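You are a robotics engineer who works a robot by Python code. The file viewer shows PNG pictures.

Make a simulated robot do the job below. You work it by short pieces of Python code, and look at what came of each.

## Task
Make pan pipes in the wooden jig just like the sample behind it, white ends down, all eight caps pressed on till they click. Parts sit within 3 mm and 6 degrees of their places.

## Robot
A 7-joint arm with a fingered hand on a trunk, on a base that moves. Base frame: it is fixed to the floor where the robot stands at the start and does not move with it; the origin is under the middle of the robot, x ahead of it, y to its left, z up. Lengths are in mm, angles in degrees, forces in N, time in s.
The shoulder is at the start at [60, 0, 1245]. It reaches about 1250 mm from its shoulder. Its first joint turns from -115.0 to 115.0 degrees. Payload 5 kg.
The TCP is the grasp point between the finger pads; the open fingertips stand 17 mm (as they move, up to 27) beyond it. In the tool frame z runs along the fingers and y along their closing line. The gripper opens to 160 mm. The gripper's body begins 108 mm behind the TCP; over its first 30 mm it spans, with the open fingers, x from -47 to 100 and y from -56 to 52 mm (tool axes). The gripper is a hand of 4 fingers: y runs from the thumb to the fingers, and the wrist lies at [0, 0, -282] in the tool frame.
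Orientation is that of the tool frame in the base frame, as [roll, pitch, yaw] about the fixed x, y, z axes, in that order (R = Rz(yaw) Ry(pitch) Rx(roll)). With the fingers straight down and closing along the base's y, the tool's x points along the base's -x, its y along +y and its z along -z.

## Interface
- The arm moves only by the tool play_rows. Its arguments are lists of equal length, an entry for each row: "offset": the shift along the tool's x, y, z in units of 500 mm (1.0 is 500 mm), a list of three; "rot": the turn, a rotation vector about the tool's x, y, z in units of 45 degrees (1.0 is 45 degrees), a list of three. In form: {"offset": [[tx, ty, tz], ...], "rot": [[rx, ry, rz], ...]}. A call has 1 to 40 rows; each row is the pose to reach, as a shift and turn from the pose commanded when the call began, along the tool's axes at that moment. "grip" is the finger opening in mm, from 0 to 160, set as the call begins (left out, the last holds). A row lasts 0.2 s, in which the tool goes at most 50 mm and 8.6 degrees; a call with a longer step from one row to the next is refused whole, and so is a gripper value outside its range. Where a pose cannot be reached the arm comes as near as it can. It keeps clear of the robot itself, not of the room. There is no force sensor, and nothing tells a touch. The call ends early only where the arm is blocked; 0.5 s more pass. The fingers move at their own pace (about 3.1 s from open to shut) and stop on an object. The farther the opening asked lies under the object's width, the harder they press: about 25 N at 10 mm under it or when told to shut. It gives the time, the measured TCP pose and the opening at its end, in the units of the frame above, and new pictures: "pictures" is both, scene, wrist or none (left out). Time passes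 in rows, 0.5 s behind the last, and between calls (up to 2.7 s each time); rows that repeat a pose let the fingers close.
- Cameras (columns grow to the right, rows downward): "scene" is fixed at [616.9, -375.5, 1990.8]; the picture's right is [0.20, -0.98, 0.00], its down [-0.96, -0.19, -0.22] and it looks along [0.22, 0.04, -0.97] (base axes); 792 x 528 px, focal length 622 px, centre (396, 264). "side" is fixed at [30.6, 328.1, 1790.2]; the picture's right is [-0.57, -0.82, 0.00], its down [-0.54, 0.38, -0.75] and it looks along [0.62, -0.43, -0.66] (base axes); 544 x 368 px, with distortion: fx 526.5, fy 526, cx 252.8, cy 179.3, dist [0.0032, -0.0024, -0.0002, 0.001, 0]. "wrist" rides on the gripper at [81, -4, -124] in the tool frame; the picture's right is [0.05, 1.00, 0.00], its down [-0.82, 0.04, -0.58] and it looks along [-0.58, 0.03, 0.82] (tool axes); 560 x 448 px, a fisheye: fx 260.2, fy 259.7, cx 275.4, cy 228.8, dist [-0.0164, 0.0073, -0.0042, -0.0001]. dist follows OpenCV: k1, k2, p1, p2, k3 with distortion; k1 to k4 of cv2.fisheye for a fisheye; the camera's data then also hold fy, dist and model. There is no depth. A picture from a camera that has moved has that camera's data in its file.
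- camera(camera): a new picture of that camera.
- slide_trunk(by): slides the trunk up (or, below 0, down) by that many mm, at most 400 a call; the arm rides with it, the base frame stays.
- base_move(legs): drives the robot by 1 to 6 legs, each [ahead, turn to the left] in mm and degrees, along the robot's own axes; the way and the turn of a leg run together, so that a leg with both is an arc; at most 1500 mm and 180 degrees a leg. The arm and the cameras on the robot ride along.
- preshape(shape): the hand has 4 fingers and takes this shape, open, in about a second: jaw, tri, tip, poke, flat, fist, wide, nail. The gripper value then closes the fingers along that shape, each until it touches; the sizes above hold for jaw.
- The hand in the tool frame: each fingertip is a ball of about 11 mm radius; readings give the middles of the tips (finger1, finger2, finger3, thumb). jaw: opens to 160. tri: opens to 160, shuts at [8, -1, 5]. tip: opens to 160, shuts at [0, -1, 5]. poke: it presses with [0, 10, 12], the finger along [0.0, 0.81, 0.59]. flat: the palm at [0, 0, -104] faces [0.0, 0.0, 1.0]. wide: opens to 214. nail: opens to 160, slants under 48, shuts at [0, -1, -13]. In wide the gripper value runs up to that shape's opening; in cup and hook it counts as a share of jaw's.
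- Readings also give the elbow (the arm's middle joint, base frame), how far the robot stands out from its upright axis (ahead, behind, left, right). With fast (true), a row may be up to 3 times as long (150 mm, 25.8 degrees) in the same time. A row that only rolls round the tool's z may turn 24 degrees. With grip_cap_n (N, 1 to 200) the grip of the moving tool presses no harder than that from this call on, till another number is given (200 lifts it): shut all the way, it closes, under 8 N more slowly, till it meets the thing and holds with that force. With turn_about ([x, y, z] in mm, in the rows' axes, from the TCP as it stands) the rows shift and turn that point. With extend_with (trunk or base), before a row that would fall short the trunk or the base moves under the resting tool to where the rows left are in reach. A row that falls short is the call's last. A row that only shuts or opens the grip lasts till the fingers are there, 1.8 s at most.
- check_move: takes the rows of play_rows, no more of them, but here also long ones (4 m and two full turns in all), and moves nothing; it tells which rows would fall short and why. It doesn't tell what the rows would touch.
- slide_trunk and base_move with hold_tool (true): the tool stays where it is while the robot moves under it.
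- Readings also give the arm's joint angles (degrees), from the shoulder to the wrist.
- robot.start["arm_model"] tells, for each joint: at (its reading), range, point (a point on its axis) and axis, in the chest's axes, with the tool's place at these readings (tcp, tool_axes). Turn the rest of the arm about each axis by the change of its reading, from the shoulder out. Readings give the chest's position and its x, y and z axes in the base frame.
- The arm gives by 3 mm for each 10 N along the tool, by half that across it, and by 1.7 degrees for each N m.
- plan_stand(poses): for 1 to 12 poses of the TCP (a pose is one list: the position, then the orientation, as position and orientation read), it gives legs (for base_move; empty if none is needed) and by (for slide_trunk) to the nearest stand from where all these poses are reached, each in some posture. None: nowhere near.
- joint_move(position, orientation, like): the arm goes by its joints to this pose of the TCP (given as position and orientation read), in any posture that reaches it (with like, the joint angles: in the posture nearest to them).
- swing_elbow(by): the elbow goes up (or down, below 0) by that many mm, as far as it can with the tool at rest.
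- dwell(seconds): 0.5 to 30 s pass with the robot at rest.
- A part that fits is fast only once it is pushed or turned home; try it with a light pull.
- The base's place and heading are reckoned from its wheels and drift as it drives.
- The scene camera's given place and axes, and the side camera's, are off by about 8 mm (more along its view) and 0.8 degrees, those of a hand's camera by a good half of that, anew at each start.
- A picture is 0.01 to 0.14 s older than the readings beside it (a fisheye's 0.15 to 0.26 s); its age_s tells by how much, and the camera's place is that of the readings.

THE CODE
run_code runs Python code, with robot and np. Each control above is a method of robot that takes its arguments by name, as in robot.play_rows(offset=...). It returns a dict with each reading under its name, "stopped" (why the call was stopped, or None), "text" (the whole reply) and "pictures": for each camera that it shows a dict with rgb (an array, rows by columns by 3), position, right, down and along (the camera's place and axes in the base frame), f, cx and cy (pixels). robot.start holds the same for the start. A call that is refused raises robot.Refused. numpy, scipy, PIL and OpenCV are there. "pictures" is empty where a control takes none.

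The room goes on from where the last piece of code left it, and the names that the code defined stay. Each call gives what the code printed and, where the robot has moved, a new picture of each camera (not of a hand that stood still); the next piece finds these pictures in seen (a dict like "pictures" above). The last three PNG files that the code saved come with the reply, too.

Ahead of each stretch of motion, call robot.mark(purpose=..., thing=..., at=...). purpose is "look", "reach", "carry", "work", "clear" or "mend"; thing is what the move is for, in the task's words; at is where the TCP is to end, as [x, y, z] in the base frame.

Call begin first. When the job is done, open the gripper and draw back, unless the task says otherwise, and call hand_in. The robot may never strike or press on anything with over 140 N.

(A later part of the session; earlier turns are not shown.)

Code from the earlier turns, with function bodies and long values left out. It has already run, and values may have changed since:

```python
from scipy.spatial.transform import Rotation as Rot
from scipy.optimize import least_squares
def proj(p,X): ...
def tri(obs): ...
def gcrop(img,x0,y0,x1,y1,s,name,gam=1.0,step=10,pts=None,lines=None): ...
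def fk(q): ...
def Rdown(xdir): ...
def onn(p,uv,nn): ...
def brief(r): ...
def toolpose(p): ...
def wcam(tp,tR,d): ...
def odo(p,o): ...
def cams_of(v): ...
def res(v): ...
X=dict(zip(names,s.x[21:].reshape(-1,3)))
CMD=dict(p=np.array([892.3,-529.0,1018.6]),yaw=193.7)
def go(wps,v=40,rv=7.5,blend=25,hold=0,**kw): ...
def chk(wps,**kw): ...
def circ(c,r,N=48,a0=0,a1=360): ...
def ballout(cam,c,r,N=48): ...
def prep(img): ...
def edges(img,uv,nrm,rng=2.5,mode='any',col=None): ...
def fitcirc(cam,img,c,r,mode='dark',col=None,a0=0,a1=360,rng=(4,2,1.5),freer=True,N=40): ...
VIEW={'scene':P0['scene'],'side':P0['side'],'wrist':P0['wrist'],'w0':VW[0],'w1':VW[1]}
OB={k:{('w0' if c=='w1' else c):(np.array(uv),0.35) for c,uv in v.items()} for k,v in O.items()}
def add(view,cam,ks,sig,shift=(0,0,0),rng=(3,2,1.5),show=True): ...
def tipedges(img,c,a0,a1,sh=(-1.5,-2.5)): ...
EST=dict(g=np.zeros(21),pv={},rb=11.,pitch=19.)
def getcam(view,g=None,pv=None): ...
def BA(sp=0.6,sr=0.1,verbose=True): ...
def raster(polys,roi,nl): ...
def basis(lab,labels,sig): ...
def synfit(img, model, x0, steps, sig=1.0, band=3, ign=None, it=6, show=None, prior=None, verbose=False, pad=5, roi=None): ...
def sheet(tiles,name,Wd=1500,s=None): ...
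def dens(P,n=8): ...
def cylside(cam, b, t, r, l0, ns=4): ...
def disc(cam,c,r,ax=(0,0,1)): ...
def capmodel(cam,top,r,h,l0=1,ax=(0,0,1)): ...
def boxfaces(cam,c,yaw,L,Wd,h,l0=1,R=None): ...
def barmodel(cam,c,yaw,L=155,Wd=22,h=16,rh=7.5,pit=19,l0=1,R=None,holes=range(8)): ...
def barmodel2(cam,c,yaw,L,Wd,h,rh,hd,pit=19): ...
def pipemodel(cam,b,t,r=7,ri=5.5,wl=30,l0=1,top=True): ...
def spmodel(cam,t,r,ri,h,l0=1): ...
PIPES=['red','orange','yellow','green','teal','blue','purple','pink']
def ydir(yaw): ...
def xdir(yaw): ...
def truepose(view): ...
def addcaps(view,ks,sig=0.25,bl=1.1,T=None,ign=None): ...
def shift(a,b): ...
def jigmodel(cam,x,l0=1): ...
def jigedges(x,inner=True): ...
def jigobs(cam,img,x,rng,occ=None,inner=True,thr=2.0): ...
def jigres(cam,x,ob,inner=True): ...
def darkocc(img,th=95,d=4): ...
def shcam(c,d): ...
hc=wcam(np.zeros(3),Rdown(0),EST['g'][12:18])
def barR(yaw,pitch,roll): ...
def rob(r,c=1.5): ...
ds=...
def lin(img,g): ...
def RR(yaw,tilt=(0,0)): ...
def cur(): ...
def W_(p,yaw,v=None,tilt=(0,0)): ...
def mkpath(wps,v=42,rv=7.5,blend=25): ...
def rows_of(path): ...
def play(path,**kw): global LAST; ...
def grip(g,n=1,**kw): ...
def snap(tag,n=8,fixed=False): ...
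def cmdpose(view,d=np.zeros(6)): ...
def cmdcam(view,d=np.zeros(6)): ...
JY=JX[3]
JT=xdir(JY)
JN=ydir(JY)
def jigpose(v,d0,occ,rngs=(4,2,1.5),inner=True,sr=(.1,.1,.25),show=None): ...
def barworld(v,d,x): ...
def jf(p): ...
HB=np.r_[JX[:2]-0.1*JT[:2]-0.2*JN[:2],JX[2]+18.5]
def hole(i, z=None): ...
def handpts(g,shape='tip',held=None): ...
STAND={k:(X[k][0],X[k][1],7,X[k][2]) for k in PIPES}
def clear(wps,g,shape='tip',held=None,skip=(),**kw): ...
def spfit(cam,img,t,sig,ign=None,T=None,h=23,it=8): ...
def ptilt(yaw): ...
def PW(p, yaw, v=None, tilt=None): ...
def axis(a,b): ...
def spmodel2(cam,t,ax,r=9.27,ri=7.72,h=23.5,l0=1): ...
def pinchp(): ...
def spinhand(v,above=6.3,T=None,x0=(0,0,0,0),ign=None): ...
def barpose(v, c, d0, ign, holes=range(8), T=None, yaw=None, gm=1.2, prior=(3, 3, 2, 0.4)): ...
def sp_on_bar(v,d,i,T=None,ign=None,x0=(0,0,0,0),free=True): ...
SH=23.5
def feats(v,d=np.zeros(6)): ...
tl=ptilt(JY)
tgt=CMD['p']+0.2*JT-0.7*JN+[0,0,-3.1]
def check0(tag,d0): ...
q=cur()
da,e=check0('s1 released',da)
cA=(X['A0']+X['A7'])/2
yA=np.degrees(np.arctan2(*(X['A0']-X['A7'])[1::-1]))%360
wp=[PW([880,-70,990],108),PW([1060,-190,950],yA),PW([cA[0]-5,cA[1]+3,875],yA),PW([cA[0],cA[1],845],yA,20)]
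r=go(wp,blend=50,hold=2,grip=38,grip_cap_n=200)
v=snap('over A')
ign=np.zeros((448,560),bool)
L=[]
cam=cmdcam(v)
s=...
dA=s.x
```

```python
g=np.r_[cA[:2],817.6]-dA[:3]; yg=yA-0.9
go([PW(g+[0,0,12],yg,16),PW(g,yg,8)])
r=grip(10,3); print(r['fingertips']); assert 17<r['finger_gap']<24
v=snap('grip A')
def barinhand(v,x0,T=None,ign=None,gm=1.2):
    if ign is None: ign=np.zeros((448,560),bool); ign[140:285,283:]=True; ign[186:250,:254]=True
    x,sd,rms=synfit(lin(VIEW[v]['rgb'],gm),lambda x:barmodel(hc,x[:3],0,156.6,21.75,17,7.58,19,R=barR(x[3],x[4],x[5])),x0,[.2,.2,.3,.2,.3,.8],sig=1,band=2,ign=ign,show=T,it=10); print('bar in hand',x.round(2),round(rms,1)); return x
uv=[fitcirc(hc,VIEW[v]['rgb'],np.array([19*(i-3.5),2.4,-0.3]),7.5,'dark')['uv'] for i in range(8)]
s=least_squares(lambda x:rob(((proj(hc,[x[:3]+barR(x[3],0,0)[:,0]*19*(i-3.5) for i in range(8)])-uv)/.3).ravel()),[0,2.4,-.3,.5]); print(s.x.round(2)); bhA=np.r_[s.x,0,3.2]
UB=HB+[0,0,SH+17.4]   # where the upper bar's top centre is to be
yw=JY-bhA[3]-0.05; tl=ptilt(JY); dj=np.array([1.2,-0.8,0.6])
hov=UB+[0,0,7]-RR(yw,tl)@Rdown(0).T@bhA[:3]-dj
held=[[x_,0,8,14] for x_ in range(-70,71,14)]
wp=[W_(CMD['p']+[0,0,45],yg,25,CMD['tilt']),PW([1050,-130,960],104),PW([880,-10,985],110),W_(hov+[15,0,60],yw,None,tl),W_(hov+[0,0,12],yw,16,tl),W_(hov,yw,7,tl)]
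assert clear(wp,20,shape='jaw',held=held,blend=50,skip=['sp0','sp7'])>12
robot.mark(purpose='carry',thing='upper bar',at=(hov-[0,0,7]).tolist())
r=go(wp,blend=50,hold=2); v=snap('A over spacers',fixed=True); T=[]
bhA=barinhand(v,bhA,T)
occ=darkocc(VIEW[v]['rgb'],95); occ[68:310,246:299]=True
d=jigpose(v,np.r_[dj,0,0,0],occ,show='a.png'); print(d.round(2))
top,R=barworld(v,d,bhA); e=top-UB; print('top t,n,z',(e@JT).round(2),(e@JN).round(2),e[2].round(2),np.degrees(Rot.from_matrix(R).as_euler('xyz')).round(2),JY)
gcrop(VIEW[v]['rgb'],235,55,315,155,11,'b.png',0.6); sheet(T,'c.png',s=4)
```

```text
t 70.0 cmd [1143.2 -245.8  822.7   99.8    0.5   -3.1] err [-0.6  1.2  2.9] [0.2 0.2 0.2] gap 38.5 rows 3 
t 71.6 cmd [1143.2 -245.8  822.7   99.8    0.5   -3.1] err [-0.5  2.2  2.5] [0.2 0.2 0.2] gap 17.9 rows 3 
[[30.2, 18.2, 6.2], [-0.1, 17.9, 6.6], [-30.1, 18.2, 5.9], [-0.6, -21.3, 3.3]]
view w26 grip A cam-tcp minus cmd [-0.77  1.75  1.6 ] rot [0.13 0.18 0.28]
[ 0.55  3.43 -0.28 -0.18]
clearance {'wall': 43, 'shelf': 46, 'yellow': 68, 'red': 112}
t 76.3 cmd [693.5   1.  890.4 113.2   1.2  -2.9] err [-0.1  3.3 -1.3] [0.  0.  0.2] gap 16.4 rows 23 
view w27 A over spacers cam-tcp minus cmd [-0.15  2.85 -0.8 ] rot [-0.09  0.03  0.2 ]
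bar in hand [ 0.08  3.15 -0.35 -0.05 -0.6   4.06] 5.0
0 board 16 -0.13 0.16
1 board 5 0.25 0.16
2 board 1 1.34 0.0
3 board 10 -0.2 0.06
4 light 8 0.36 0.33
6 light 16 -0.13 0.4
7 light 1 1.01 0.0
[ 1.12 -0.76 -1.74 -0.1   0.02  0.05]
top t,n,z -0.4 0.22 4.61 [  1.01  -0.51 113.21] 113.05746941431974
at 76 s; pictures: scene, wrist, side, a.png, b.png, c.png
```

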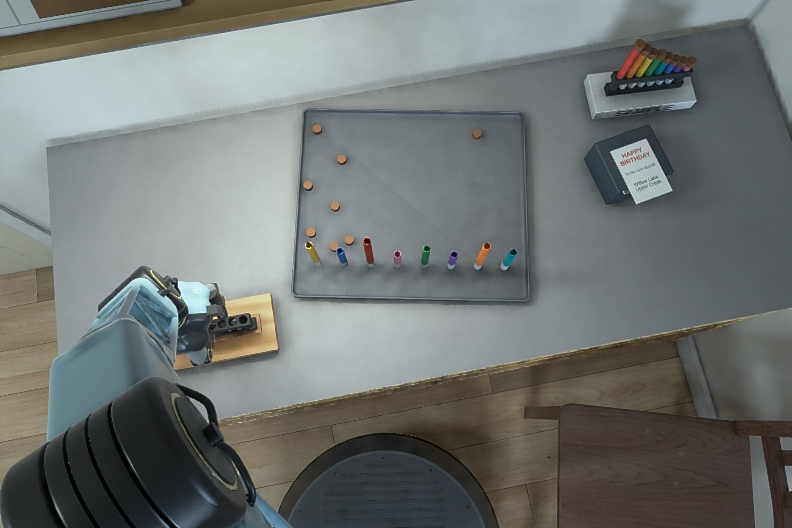

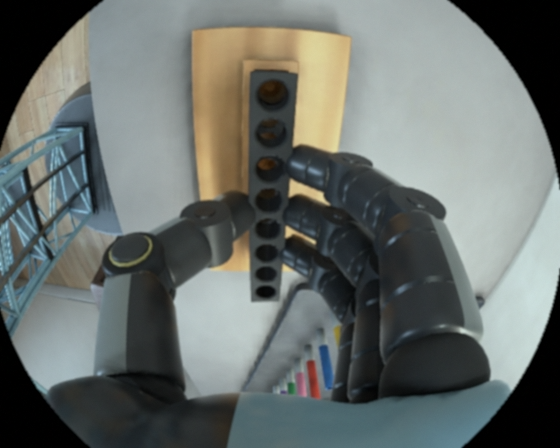

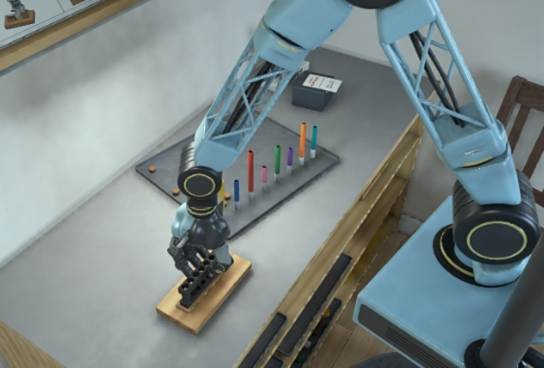

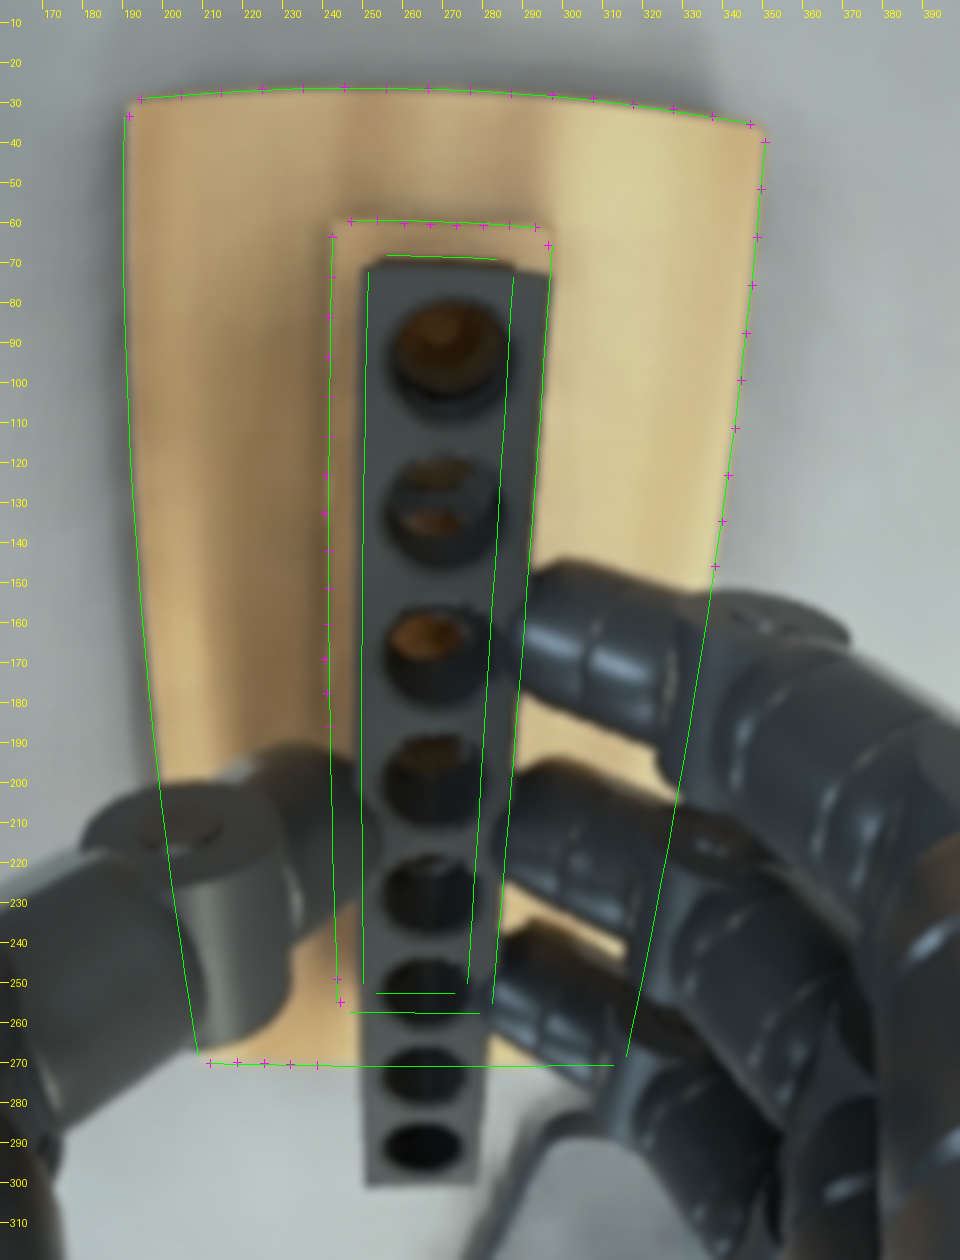

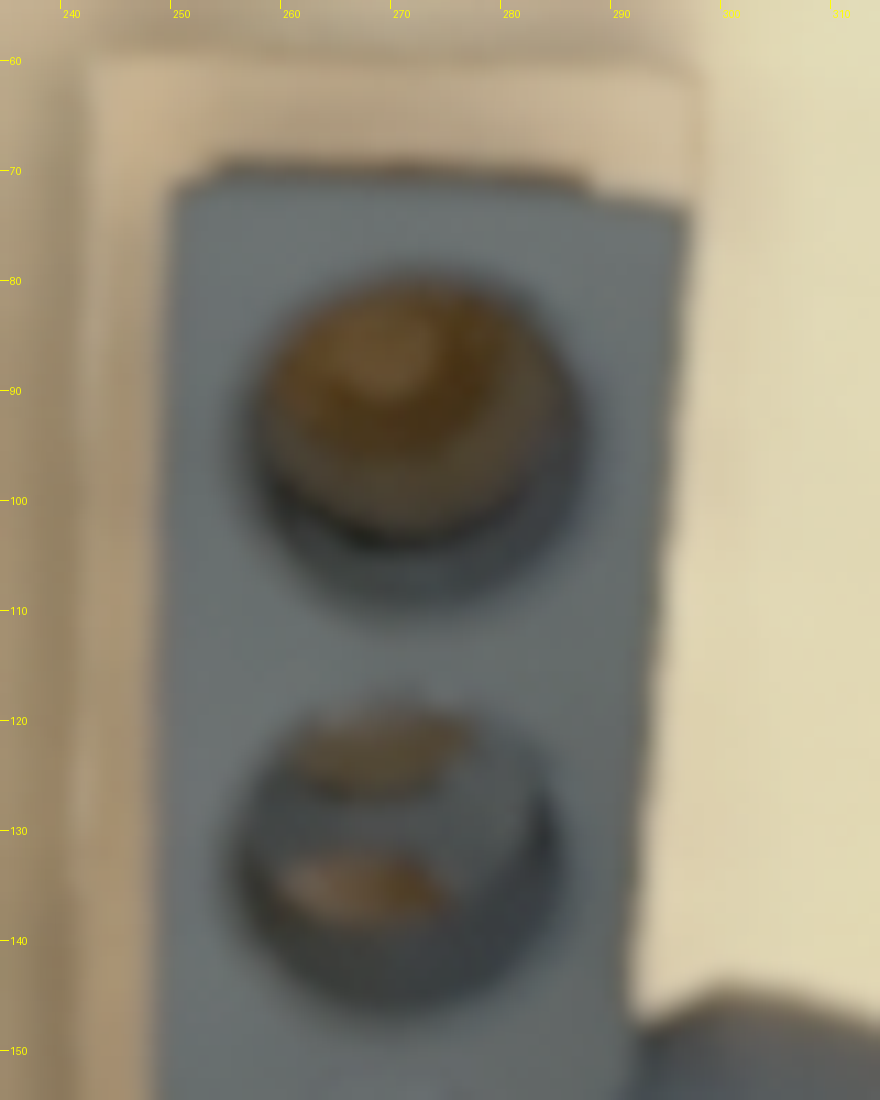

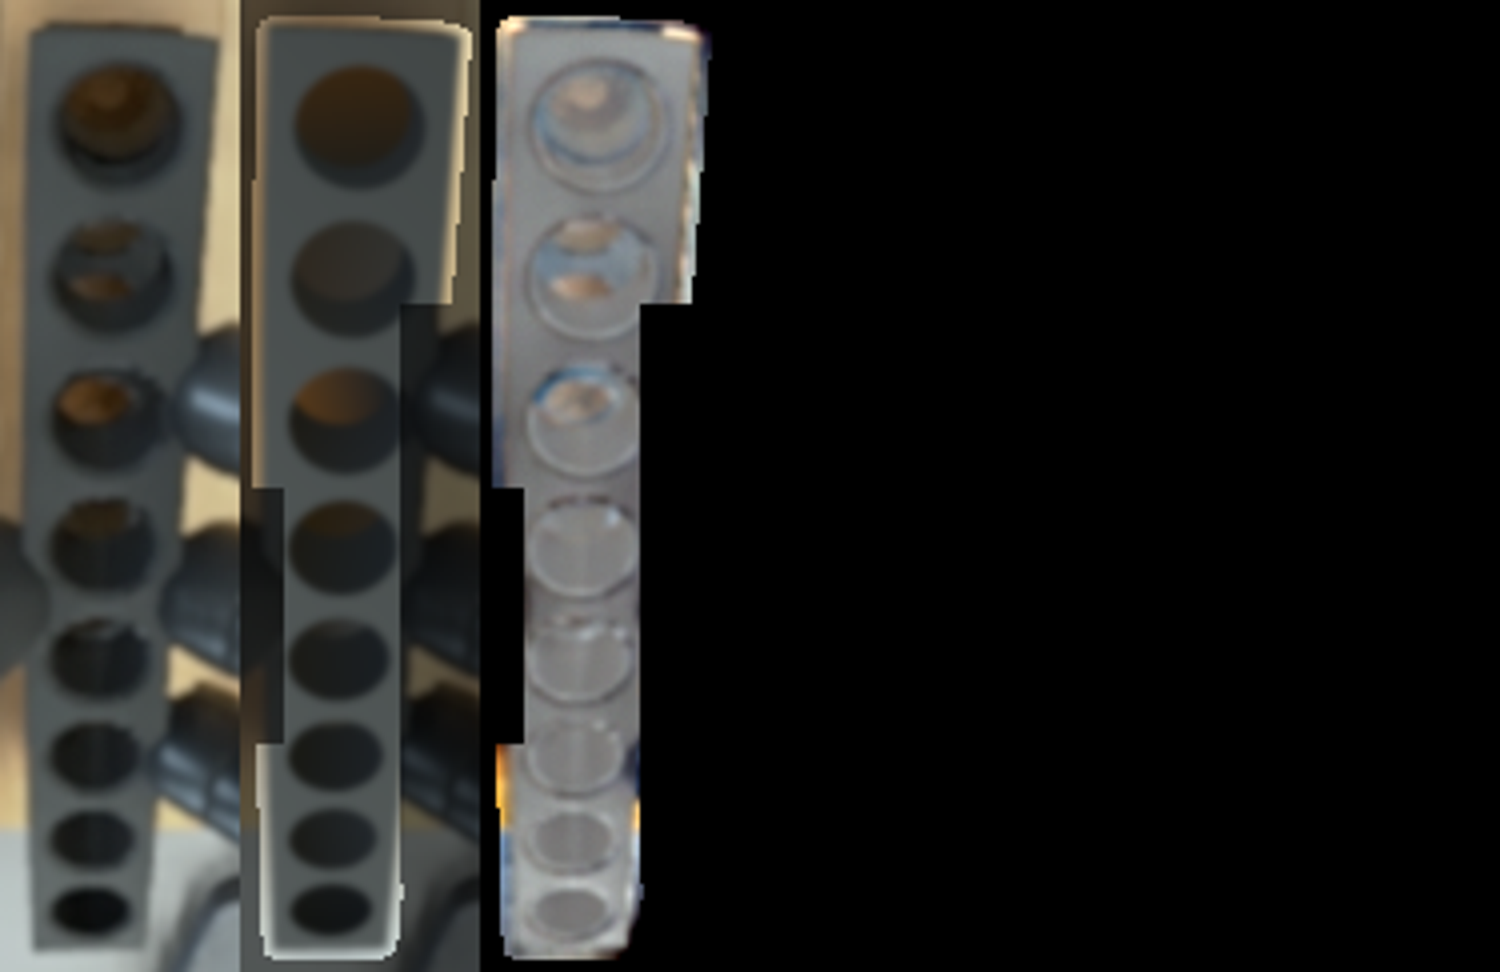

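```python
def handocc(v):
    m=darkocc(VIEW[v]['rgb'],80,3); m[:135]=False; m[:186,:240]=False; return m
def ubcheck(v,d0,bh0,ign=None):
    occ=handocc(v); occ[68:310,246:299]=True
    d=jigpose(v,d0,occ,rngs=(2.5,1.5)); bh=barinhand(v,bh0,ign=ign)
    top,R=barworld(v,d,bh); e=top-UB; print('view',d.round(2),'top t,n,z',(e@JT).round(2),(e@JN).round(2),e[2].round(2),(np.degrees(Rot.from_matrix(R).as_euler('xyz'))-[0,0,JY]).round(2))
    cam=cmdcam(v,d); uv=[proj(cam,top+R[:,0]*19*(3.5-i))[0] for i in range(8)]
    for nm,c2,holes in(('side',shcam(getcam('side'),ds),range(0,4)),('scene',getcam('scene'),range(5,8))):
        for i in holes:
            f=fitcirc(c2,VIEW[v][nm],top+R[:,0]*19*(3.5-i),7.5,'dark',rng=(1.5,1,1)); P,e=tri([(cam,uv[i]),(c2,f['uv'])]); e=P-hole(i,UB[2]); print(nm,i,np.round([e@JT,e@JN,e[2]],2))
    return d,bh
d,bhA=ubcheck('w27',d,bhA)
gcrop(VIEW['w27']['side'],165,245,235,325,14,'a.png',0.6); gcrop(VIEW['w27']['scene'],205,300,275,350,14,'b.png',0.6)
```

```text
bar in hand [ 0.12  3.14 -0.23 -0.05 -0.66  3.7 ] 4.9
view [ 0.99 -0.97 -1.11 -0.04  0.09  0.04] top t,n,z -0.51 0.03 5.36 [ 0.69 -0.65  0.16]
side 0 [ 0.23 -0.13  9.26]
side 1 [ 0.38 -0.06  7.37]
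side 2 [ 1.3  -0.34  9.42]
side 3 [-0.1  -0.2   5.87]
scene 5 [-0.36 -0.06  5.24]
scene 6 [-0.67  0.51  4.85]
scene 7 [-0.1   0.22  5.04]
at 76 s; pictures: a.png, b.png
```

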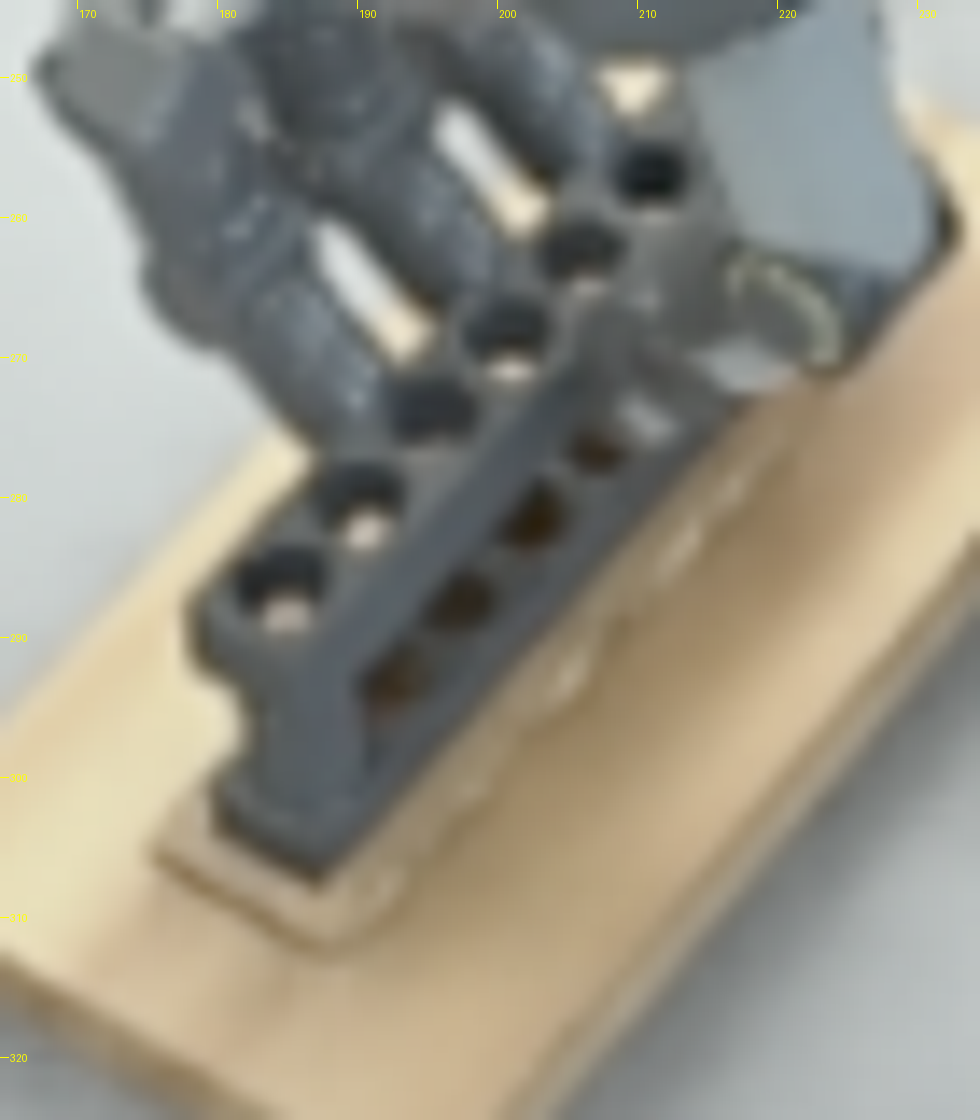

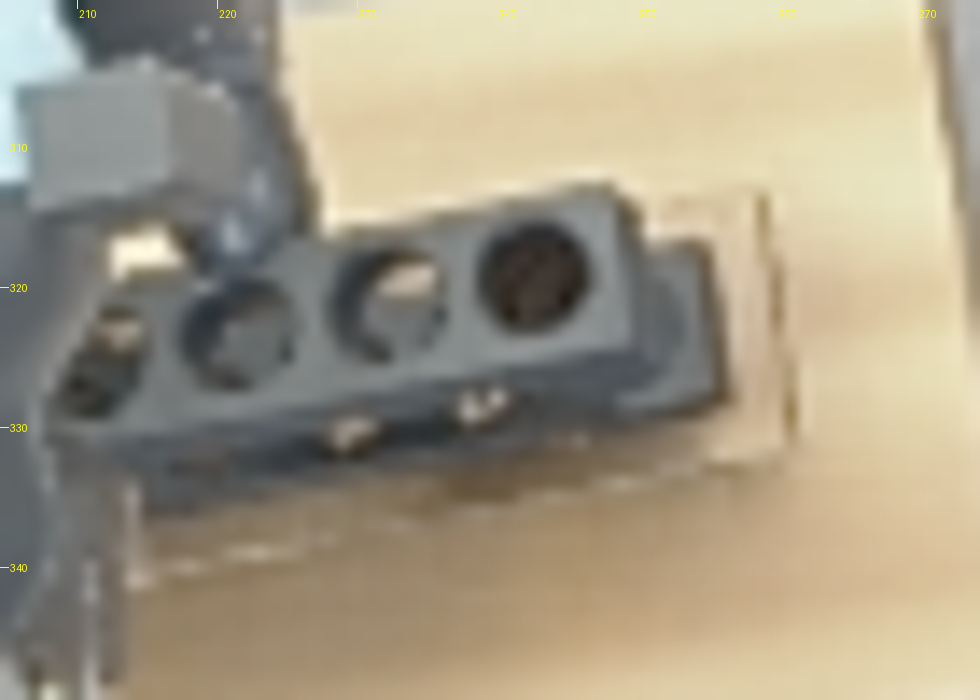

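```python
tgt=CMD['p']+0.3*JT+[0,0,-5.2]; yw=CMD['yaw']-0.15
go([W_(tgt,yw,3,tl)],hold=2)
v=snap('A on spacers',fixed=True); d,bhA=ubcheck(v,d,bhA)
gcrop(VIEW[v]['rgb'],235,55,315,155,11,'b.png',0.6)
```

```text
t 77.2 cmd [693.4   1.2 885.2 113.    1.2  -2.9] err [-0.6  2.9 -0.1] [-0.  -0.   0.4] gap 16.5 rows 4 
view w28 A on spacers cam-tcp minus cmd [-0.45  2.87 -1.02] rot [-0.05 -0.03  0.33]
bar in hand [ 0.16  3.18  0.33 -0.16 -0.62  2.8 ] 4.3
view [ 0.88 -0.46 -0.45 -0.04  0.1   0.25] top t,n,z 0.35 0.05 1.38 [-0.19 -0.63  0.1 ]
side 0 [0.65 0.07 1.74]
side 1 [1.1  0.04 2.76]
side 2 [ 2.15 -0.56  7.06]
side 3 [ 0.86 -0.19  2.14]
scene 5 [0.03 0.07 0.78]
scene 6 [0.15 0.46 0.84]
scene 7 [0.41 0.35 0.82]
at 77 s; pictures: scene, wrist, side, b.png
```

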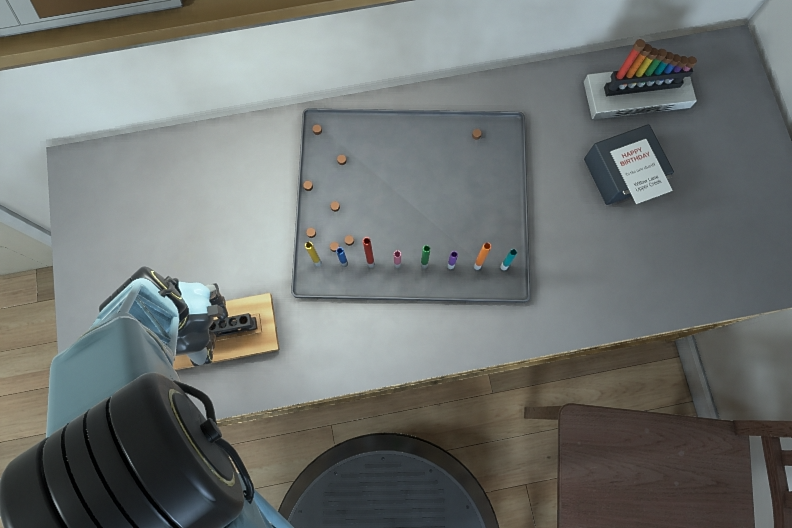

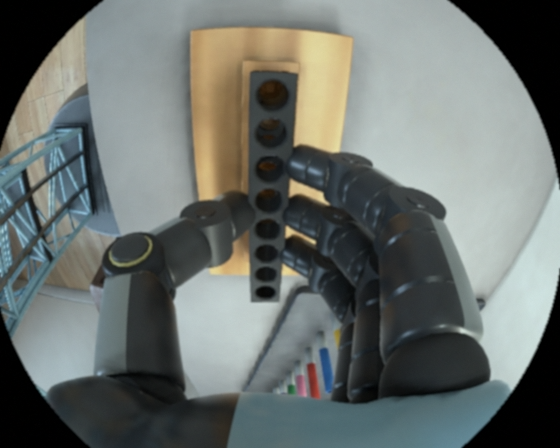

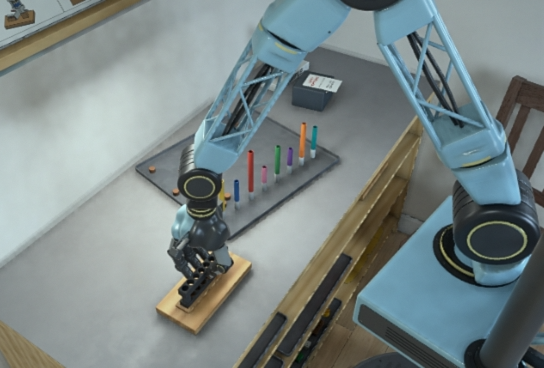

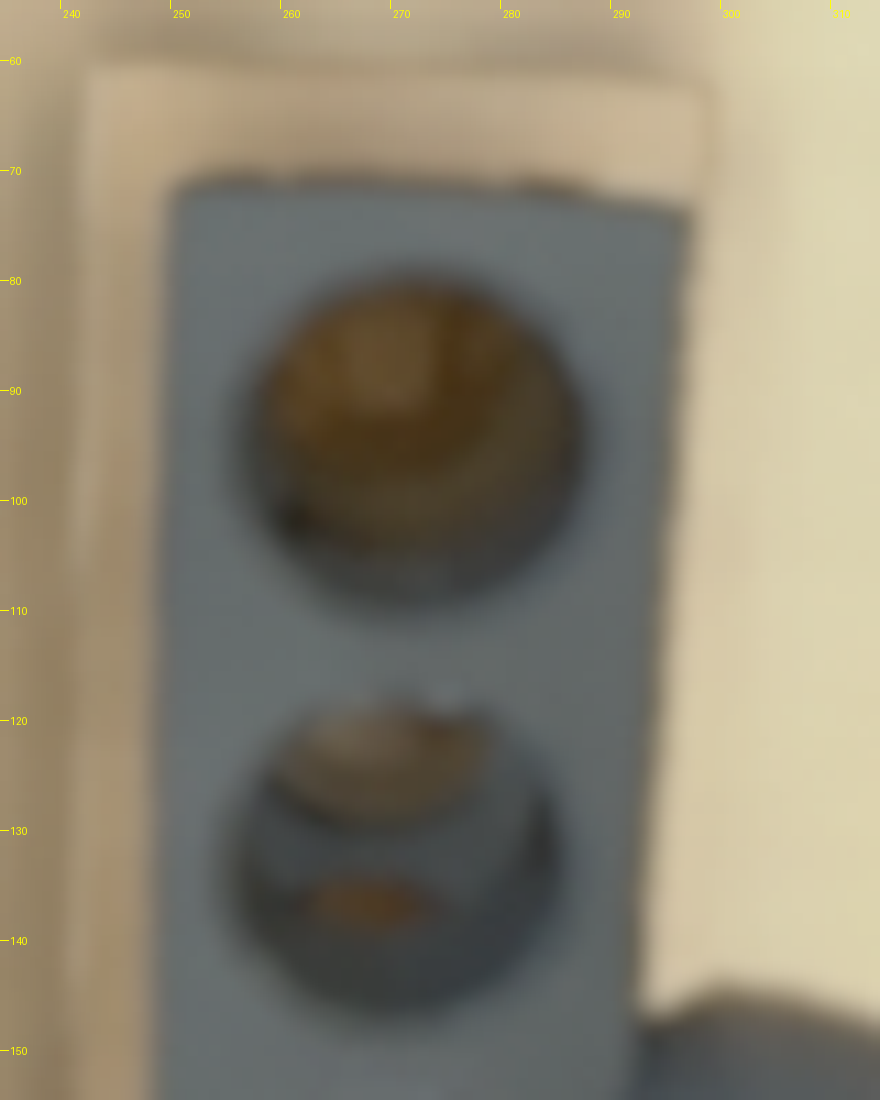

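```python
q=cur(); q[:3]+=-0.2*JT-0.1*JN+[0,0,-0.5]
play(np.array([q]))
robot.mark(purpose='clear',thing='upper bar',at=CMD['p'].tolist())
r=grip(34,3)
v=snap('A released',fixed=True)
ign=np.zeros((448,560),bool); ign[140:285,293:]=True; ign[186:250,:245]=True
d,bhA=ubcheck(v,d,bhA,ign)
gcrop(VIEW[v]['rgb'],200,40,350,320,5,'a.png',0.7); gcrop(VIEW[v]['side'],165,245,235,325,14,'b.png',0.6)
```

```text
t 77.5 cmd [693.4   1.  884.7 113.    1.2  -2.9] err [-0.6  3.1  0.4] [-0.  -0.   0.4] gap 16.5 rows 1 
t 79.3 cmd [693.4   1.  884.7 113.    1.2  -2.9] err [-0.6  3.1  0. ] [-0.  -0.   0.4] gap 32.9 rows 3 
view w29 A released cam-tcp minus cmd [-0.51  3.07 -0.94] rot [-0.05  0.    0.32]
bar in hand [ 0.01  3.24  0.21 -0.18 -0.24  1.65] 4.8
view [ 0.87 -0.4  -0.25 -0.03  0.12  0.28] top t,n,z 0.06 -0.09 0.96 [-1.33 -0.26  0.09]
side 0 [ 0.25 -0.09  0.46]
side 1 [ 1.49 -0.4   5.68]
side 2 [ 2.15 -0.47  5.68]
side 3 [ 2.12 -0.47  4.85]
scene 5 [-0.03 -0.11  0.8 ]
scene 6 [-0.03  0.36  0.85]
scene 7 [0.21 0.17 0.91]
at 79 s; pictures: scene, wrist, side, a.png, b.png
```

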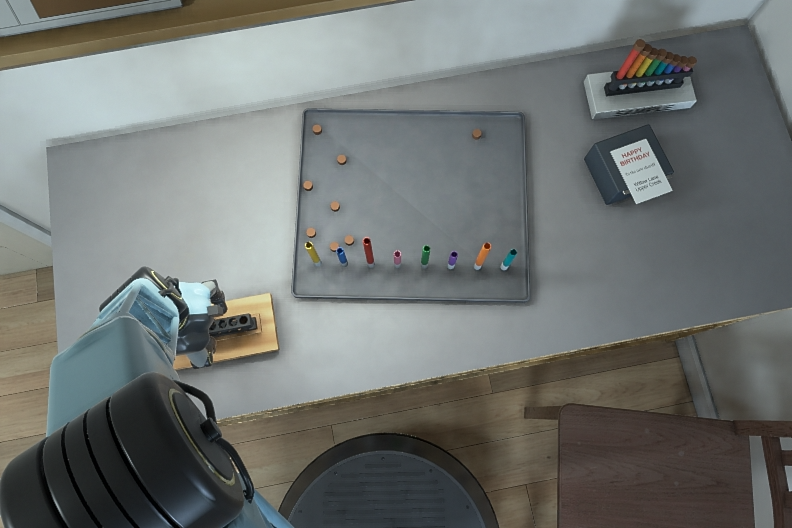

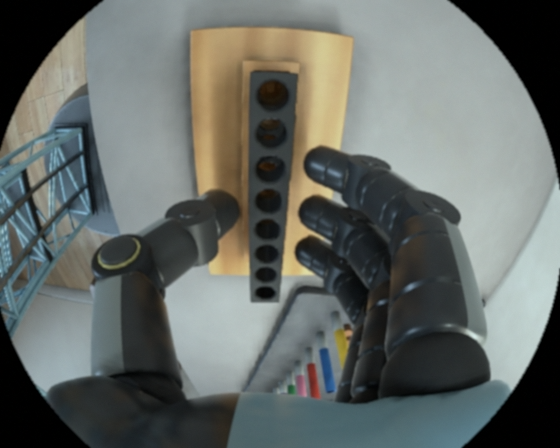

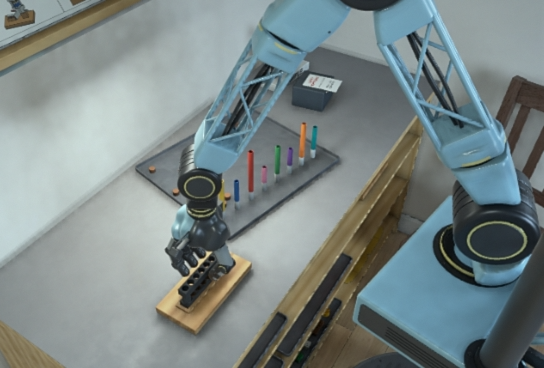

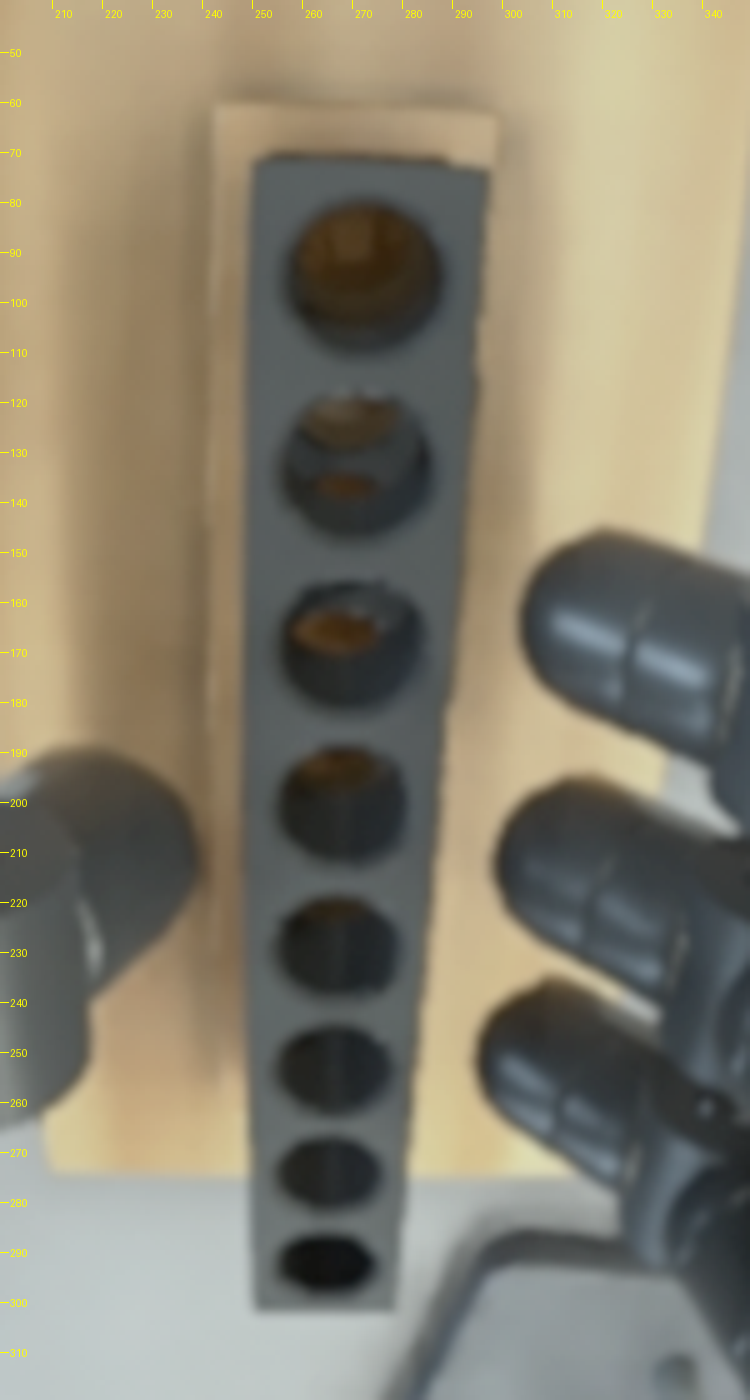

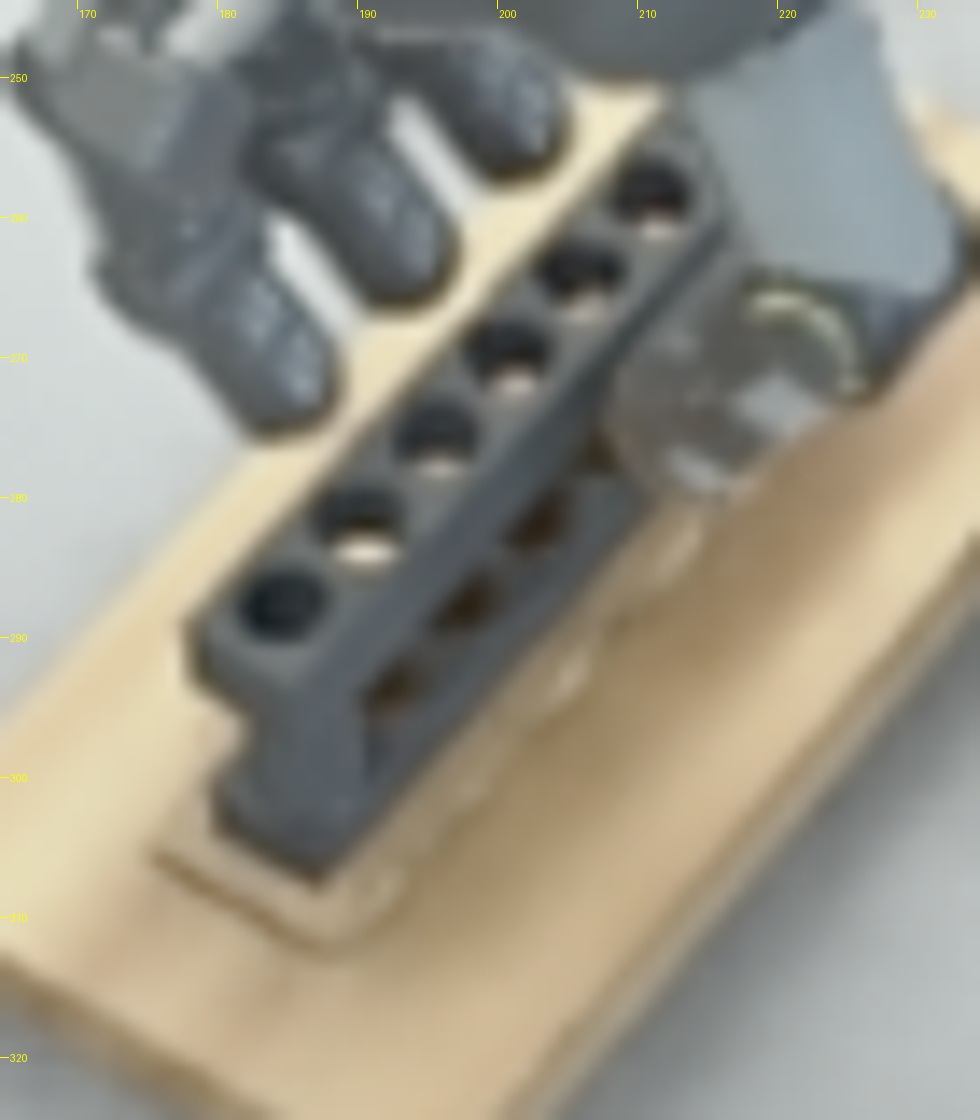

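```python
UB=UB+[0,0,0.85]; ZF=804.6; ZJ=HB[2]-18
STAND.pop('sp0'); STAND.pop('sp7')
for i in range(8): STAND['u%d'%i]=(*hole(i)[:2],12,UB[2])
LEN={k:X[k][2]-ZF for k in PIPES}; print({k:round(v,1) for k,v in LEN.items()})
UBS=['u%d'%i for i in range(8)]
robot.mark(purpose='reach',thing='red pipe',at=[*X['red'][:2],963])
go([W_(CMD['p']+[0,0,40],CMD['yaw'],30,CMD['tilt']),PW([740,-60,995],JY)])
r=robot.preshape(shape='tip'); LAST=r
YP=107
k='red'; P=X[k]
wp=[PW([P[0]-25,P[1]+30,1003],YP,20),PW([P[0],P[1],P[2]+18],YP,10)]
assert clear(wp,[34,120])>3
r=go(wp,grip=34,hold=2,grip_cap_n=8); print(r['fingertips'])
v=snap('over red'); cam=cmdcam(v)
gcrop(VIEW[v]['rgb'],190,60,370,260,6,'a.png',0.8,lines=[proj(cam,circ(P,6.9)),proj(cam,circ([P[0],P[1],ZF],6.9))])
```

```text
{'red': np.float64(164.0), 'orange': np.float64(145.4), 'yellow': np.float64(130.1), 'green': np.float64(123.1), 'teal': np.float64(107.7), 'blue': np.float64(97.6), 'purple': np.float64(86.7), 'pink': np.float64(82.5)}
t 81.0 cmd [ 742.   -59.2 1000.2  113.1    1.2   -2.9] err [-1.5  3.5  0.3] [-0.2  0.1  0.2] gap 32.9 rows 6 
clearance {'red': 11, 'yellow': 54, 'blue': 84, 'u7': 94}
t 85.5 cmd [ 887.8 -254.2  991.8  107.     0.9   -3. ] err [1.4 1.7 1.6] [-0.2 -0.1 -0. ] gap 34.8 rows 17 
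[[30.1, 121.6, -10.1], [-0.7, 26.7, 5.4], [-30.5, 125.4, -15.5], [0.0, -29.7, 4.2]]
view w30 over red cam-tcp minus cmd [ 1.7   1.54 -0.15] rot [-0.2  -0.03  0.03]
at 86 s; pictures: scene, wrist, side, a.png
```

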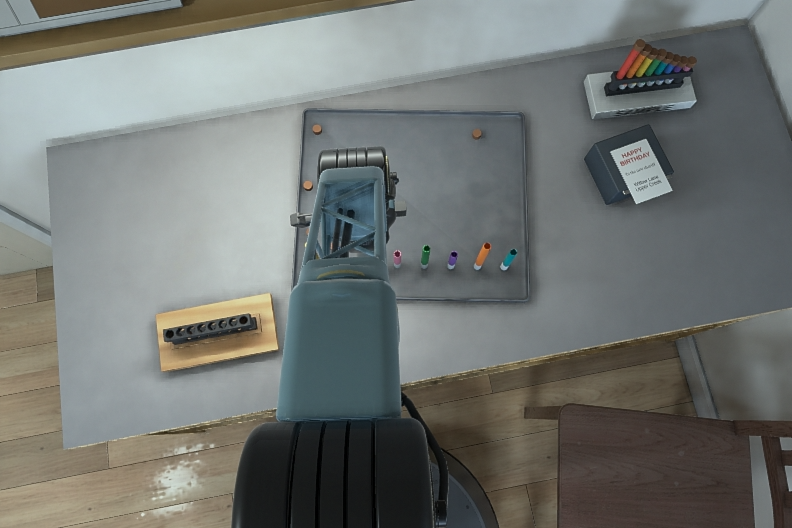

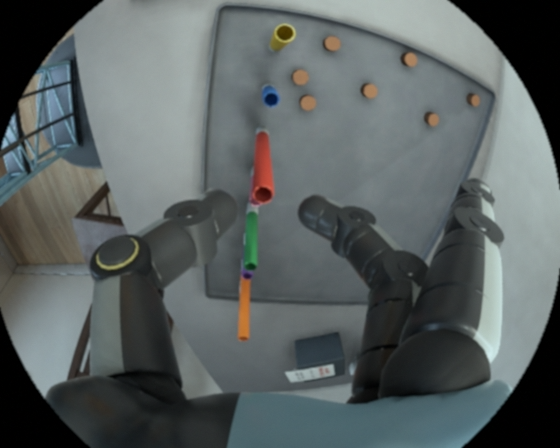

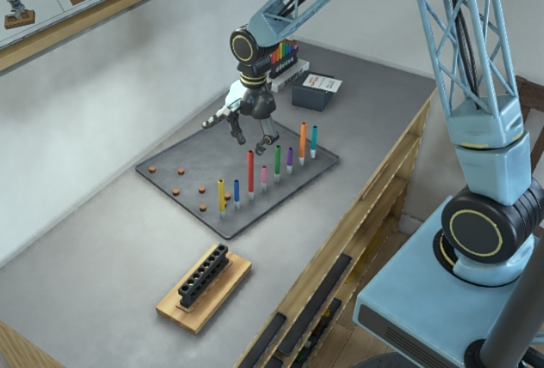

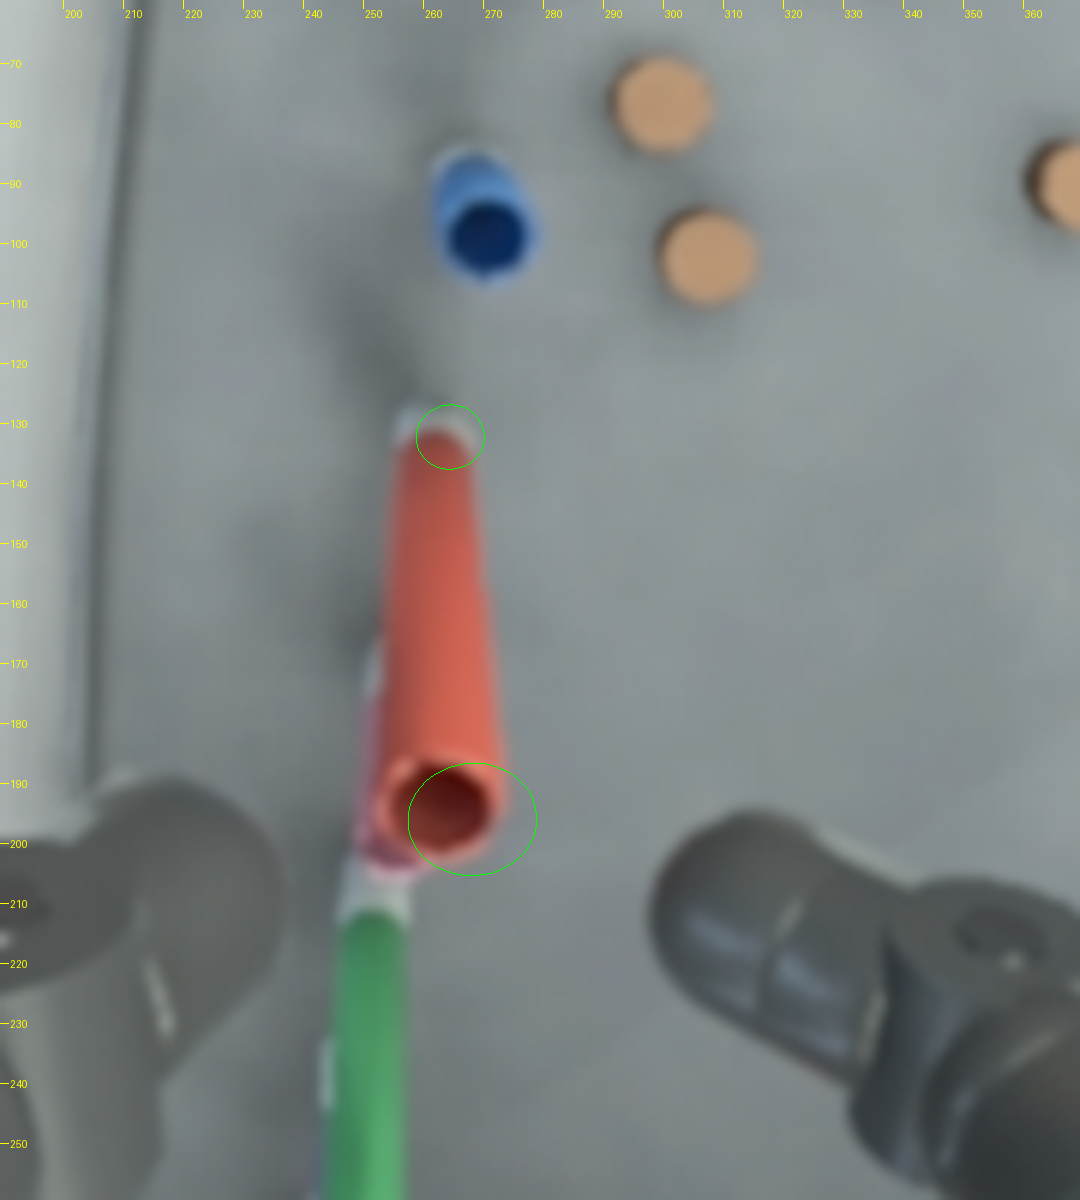

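```python
RP=6.85; RI=5.3
def topfit(cam,img,P,rng=(4,2,1.5)):
    return fitcirc(cam,img,P,RI,'dark',rng=rng)
def visible(cam,P,m=12):
    u,w_=proj(cam,P)[0]; return m<u<560-m and m<w_<385 and np.hypot(u-275.4,w_-228.8)<285-m
def locate(v,keys,d0=np.zeros(6),sr=0.12,verbose=True,store=True):
    img=VIEW[v]['rgb']; d=np.array(d0,float)
    for it in range(2):
        cam=cmdcam(v,d); F={}
        for k in keys:
            if not visible(cam,X[k]): continue
            if k[0]=='c' and len(k)==2:
                x,sd,rms=synfit(lin(img,1.3),lambda x:capmodel(cam,[x[0],x[1],X[k][2]],8.7,12.4),X[k][:2],[.4,.4],band=2,sig=1,it=10); F[k]=proj(cam,[x[0],x[1],X[k][2]])[0]
            else: F[k]=topfit(cam,img,X[k],rng=(5,3,1.5) if it==0 else (2,1.5))['uv']
        ks=list(F)
        s=least_squares(lambda e:np.r_[rob(((proj(cmdcam(v,e),[X[k] for k in ks])-[F[k] for k in ks])/.4).ravel()),e/[3,3,2,sr,sr,.3]],d); d=s.x
    if verbose: print(v,'offset',d.round(2),{k:e.round(1).tolist() for k,e in zip(ks,proj(cmdcam(v,d),[X[k] for k in ks])-[F[k] for k in ks])})
    if store:
        for k in ks: OB[k][v]=(F[k],0.3)
        EST['pv'][v]=d
    return d,F
d30,F=locate('w30',['c%d'%i for i in range(1,8)]+['red','yellow','blue'],np.array([3,0,0,0,0,0.]))
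cam=cmdcam('w30',d30); T=[]
ign=np.zeros((448,560),bool); ign[163:,:254]=True; ign[201:]=True
x,sd,rms=synfit(lin(VIEW['w30']['rgb'],1.3),lambda x:pipemodel(cam,[x[0],x[1],ZF],[x[2],x[3],X['red'][2]],x[4],x[5],x[6]),np.r_[X['red'][:2],X['red'][:2],6.85,5.3,30],[.4,.4,.3,.3,.2,.2,2],sig=1,show=T,band=3,ign=ign,it=12,prior=[3,3,3,3,1,1,2]); print(x.round(2),sd.round(2),rms)
x,sd,rms=synfit(lin(VIEW['w30']['rgb'],1.3),lambda x:pipemodel(cam,[x[0],x[1],ZF],[x[0],x[1],X['blue'][2]],x[2],x[3],30),np.r_[X['blue'][:2],6.85,5.3],[.3,.3,.2,.2],sig=1,show=T,band=3,it=12); print(x.round(2),sd.round(2),rms)
x,sd,rms=synfit(lin(VIEW['w30']['rgb'],1.3),lambda x:pipemodel(cam,[x[0],x[1],ZF],[x[0],x[1],X['yellow'][2]],x[2],x[3],30),np.r_[X['yellow'][:2],6.85,5.3],[.3,.3,.2,.2],sig=1,show=T,band=3,it=12); print(x.round(2),sd.round(2),rms)
sheet(T,'a.png',s=6)
```

```text
w30 offset [ 3.75 -1.09 -1.51 -0.12  0.15 -0.08] {'c1': [0.0, 0.2], 'c2': [0.1, 0.1], 'c3': [-0.2, -0.2], 'c4': [-0.2, 0.0], 'c5': [-0.4, -0.2], 'c6': [-0.2, 0.2], 'c7': [-0.3, 0.2], 'red': [0.4, 0.1], 'yellow': [0.3, -0.0], 'blue': [-0.0, -0.4]}
[ 885.37 -255.99  885.49 -254.94    6.97    5.23   27.58] [0.19 0.33 0.05 0.08 0.08 0.06 1.25] 4.43221555043993
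[ 875.39 -203.67    6.91    5.17] [0.06 0.07 0.12 0.05] 3.1973088245254426
[ 865.72 -152.96    6.56    5.43] [0.02 0.02 0.05 0.03] 3.315396191778348
at 86 s; pictures: a.png
```

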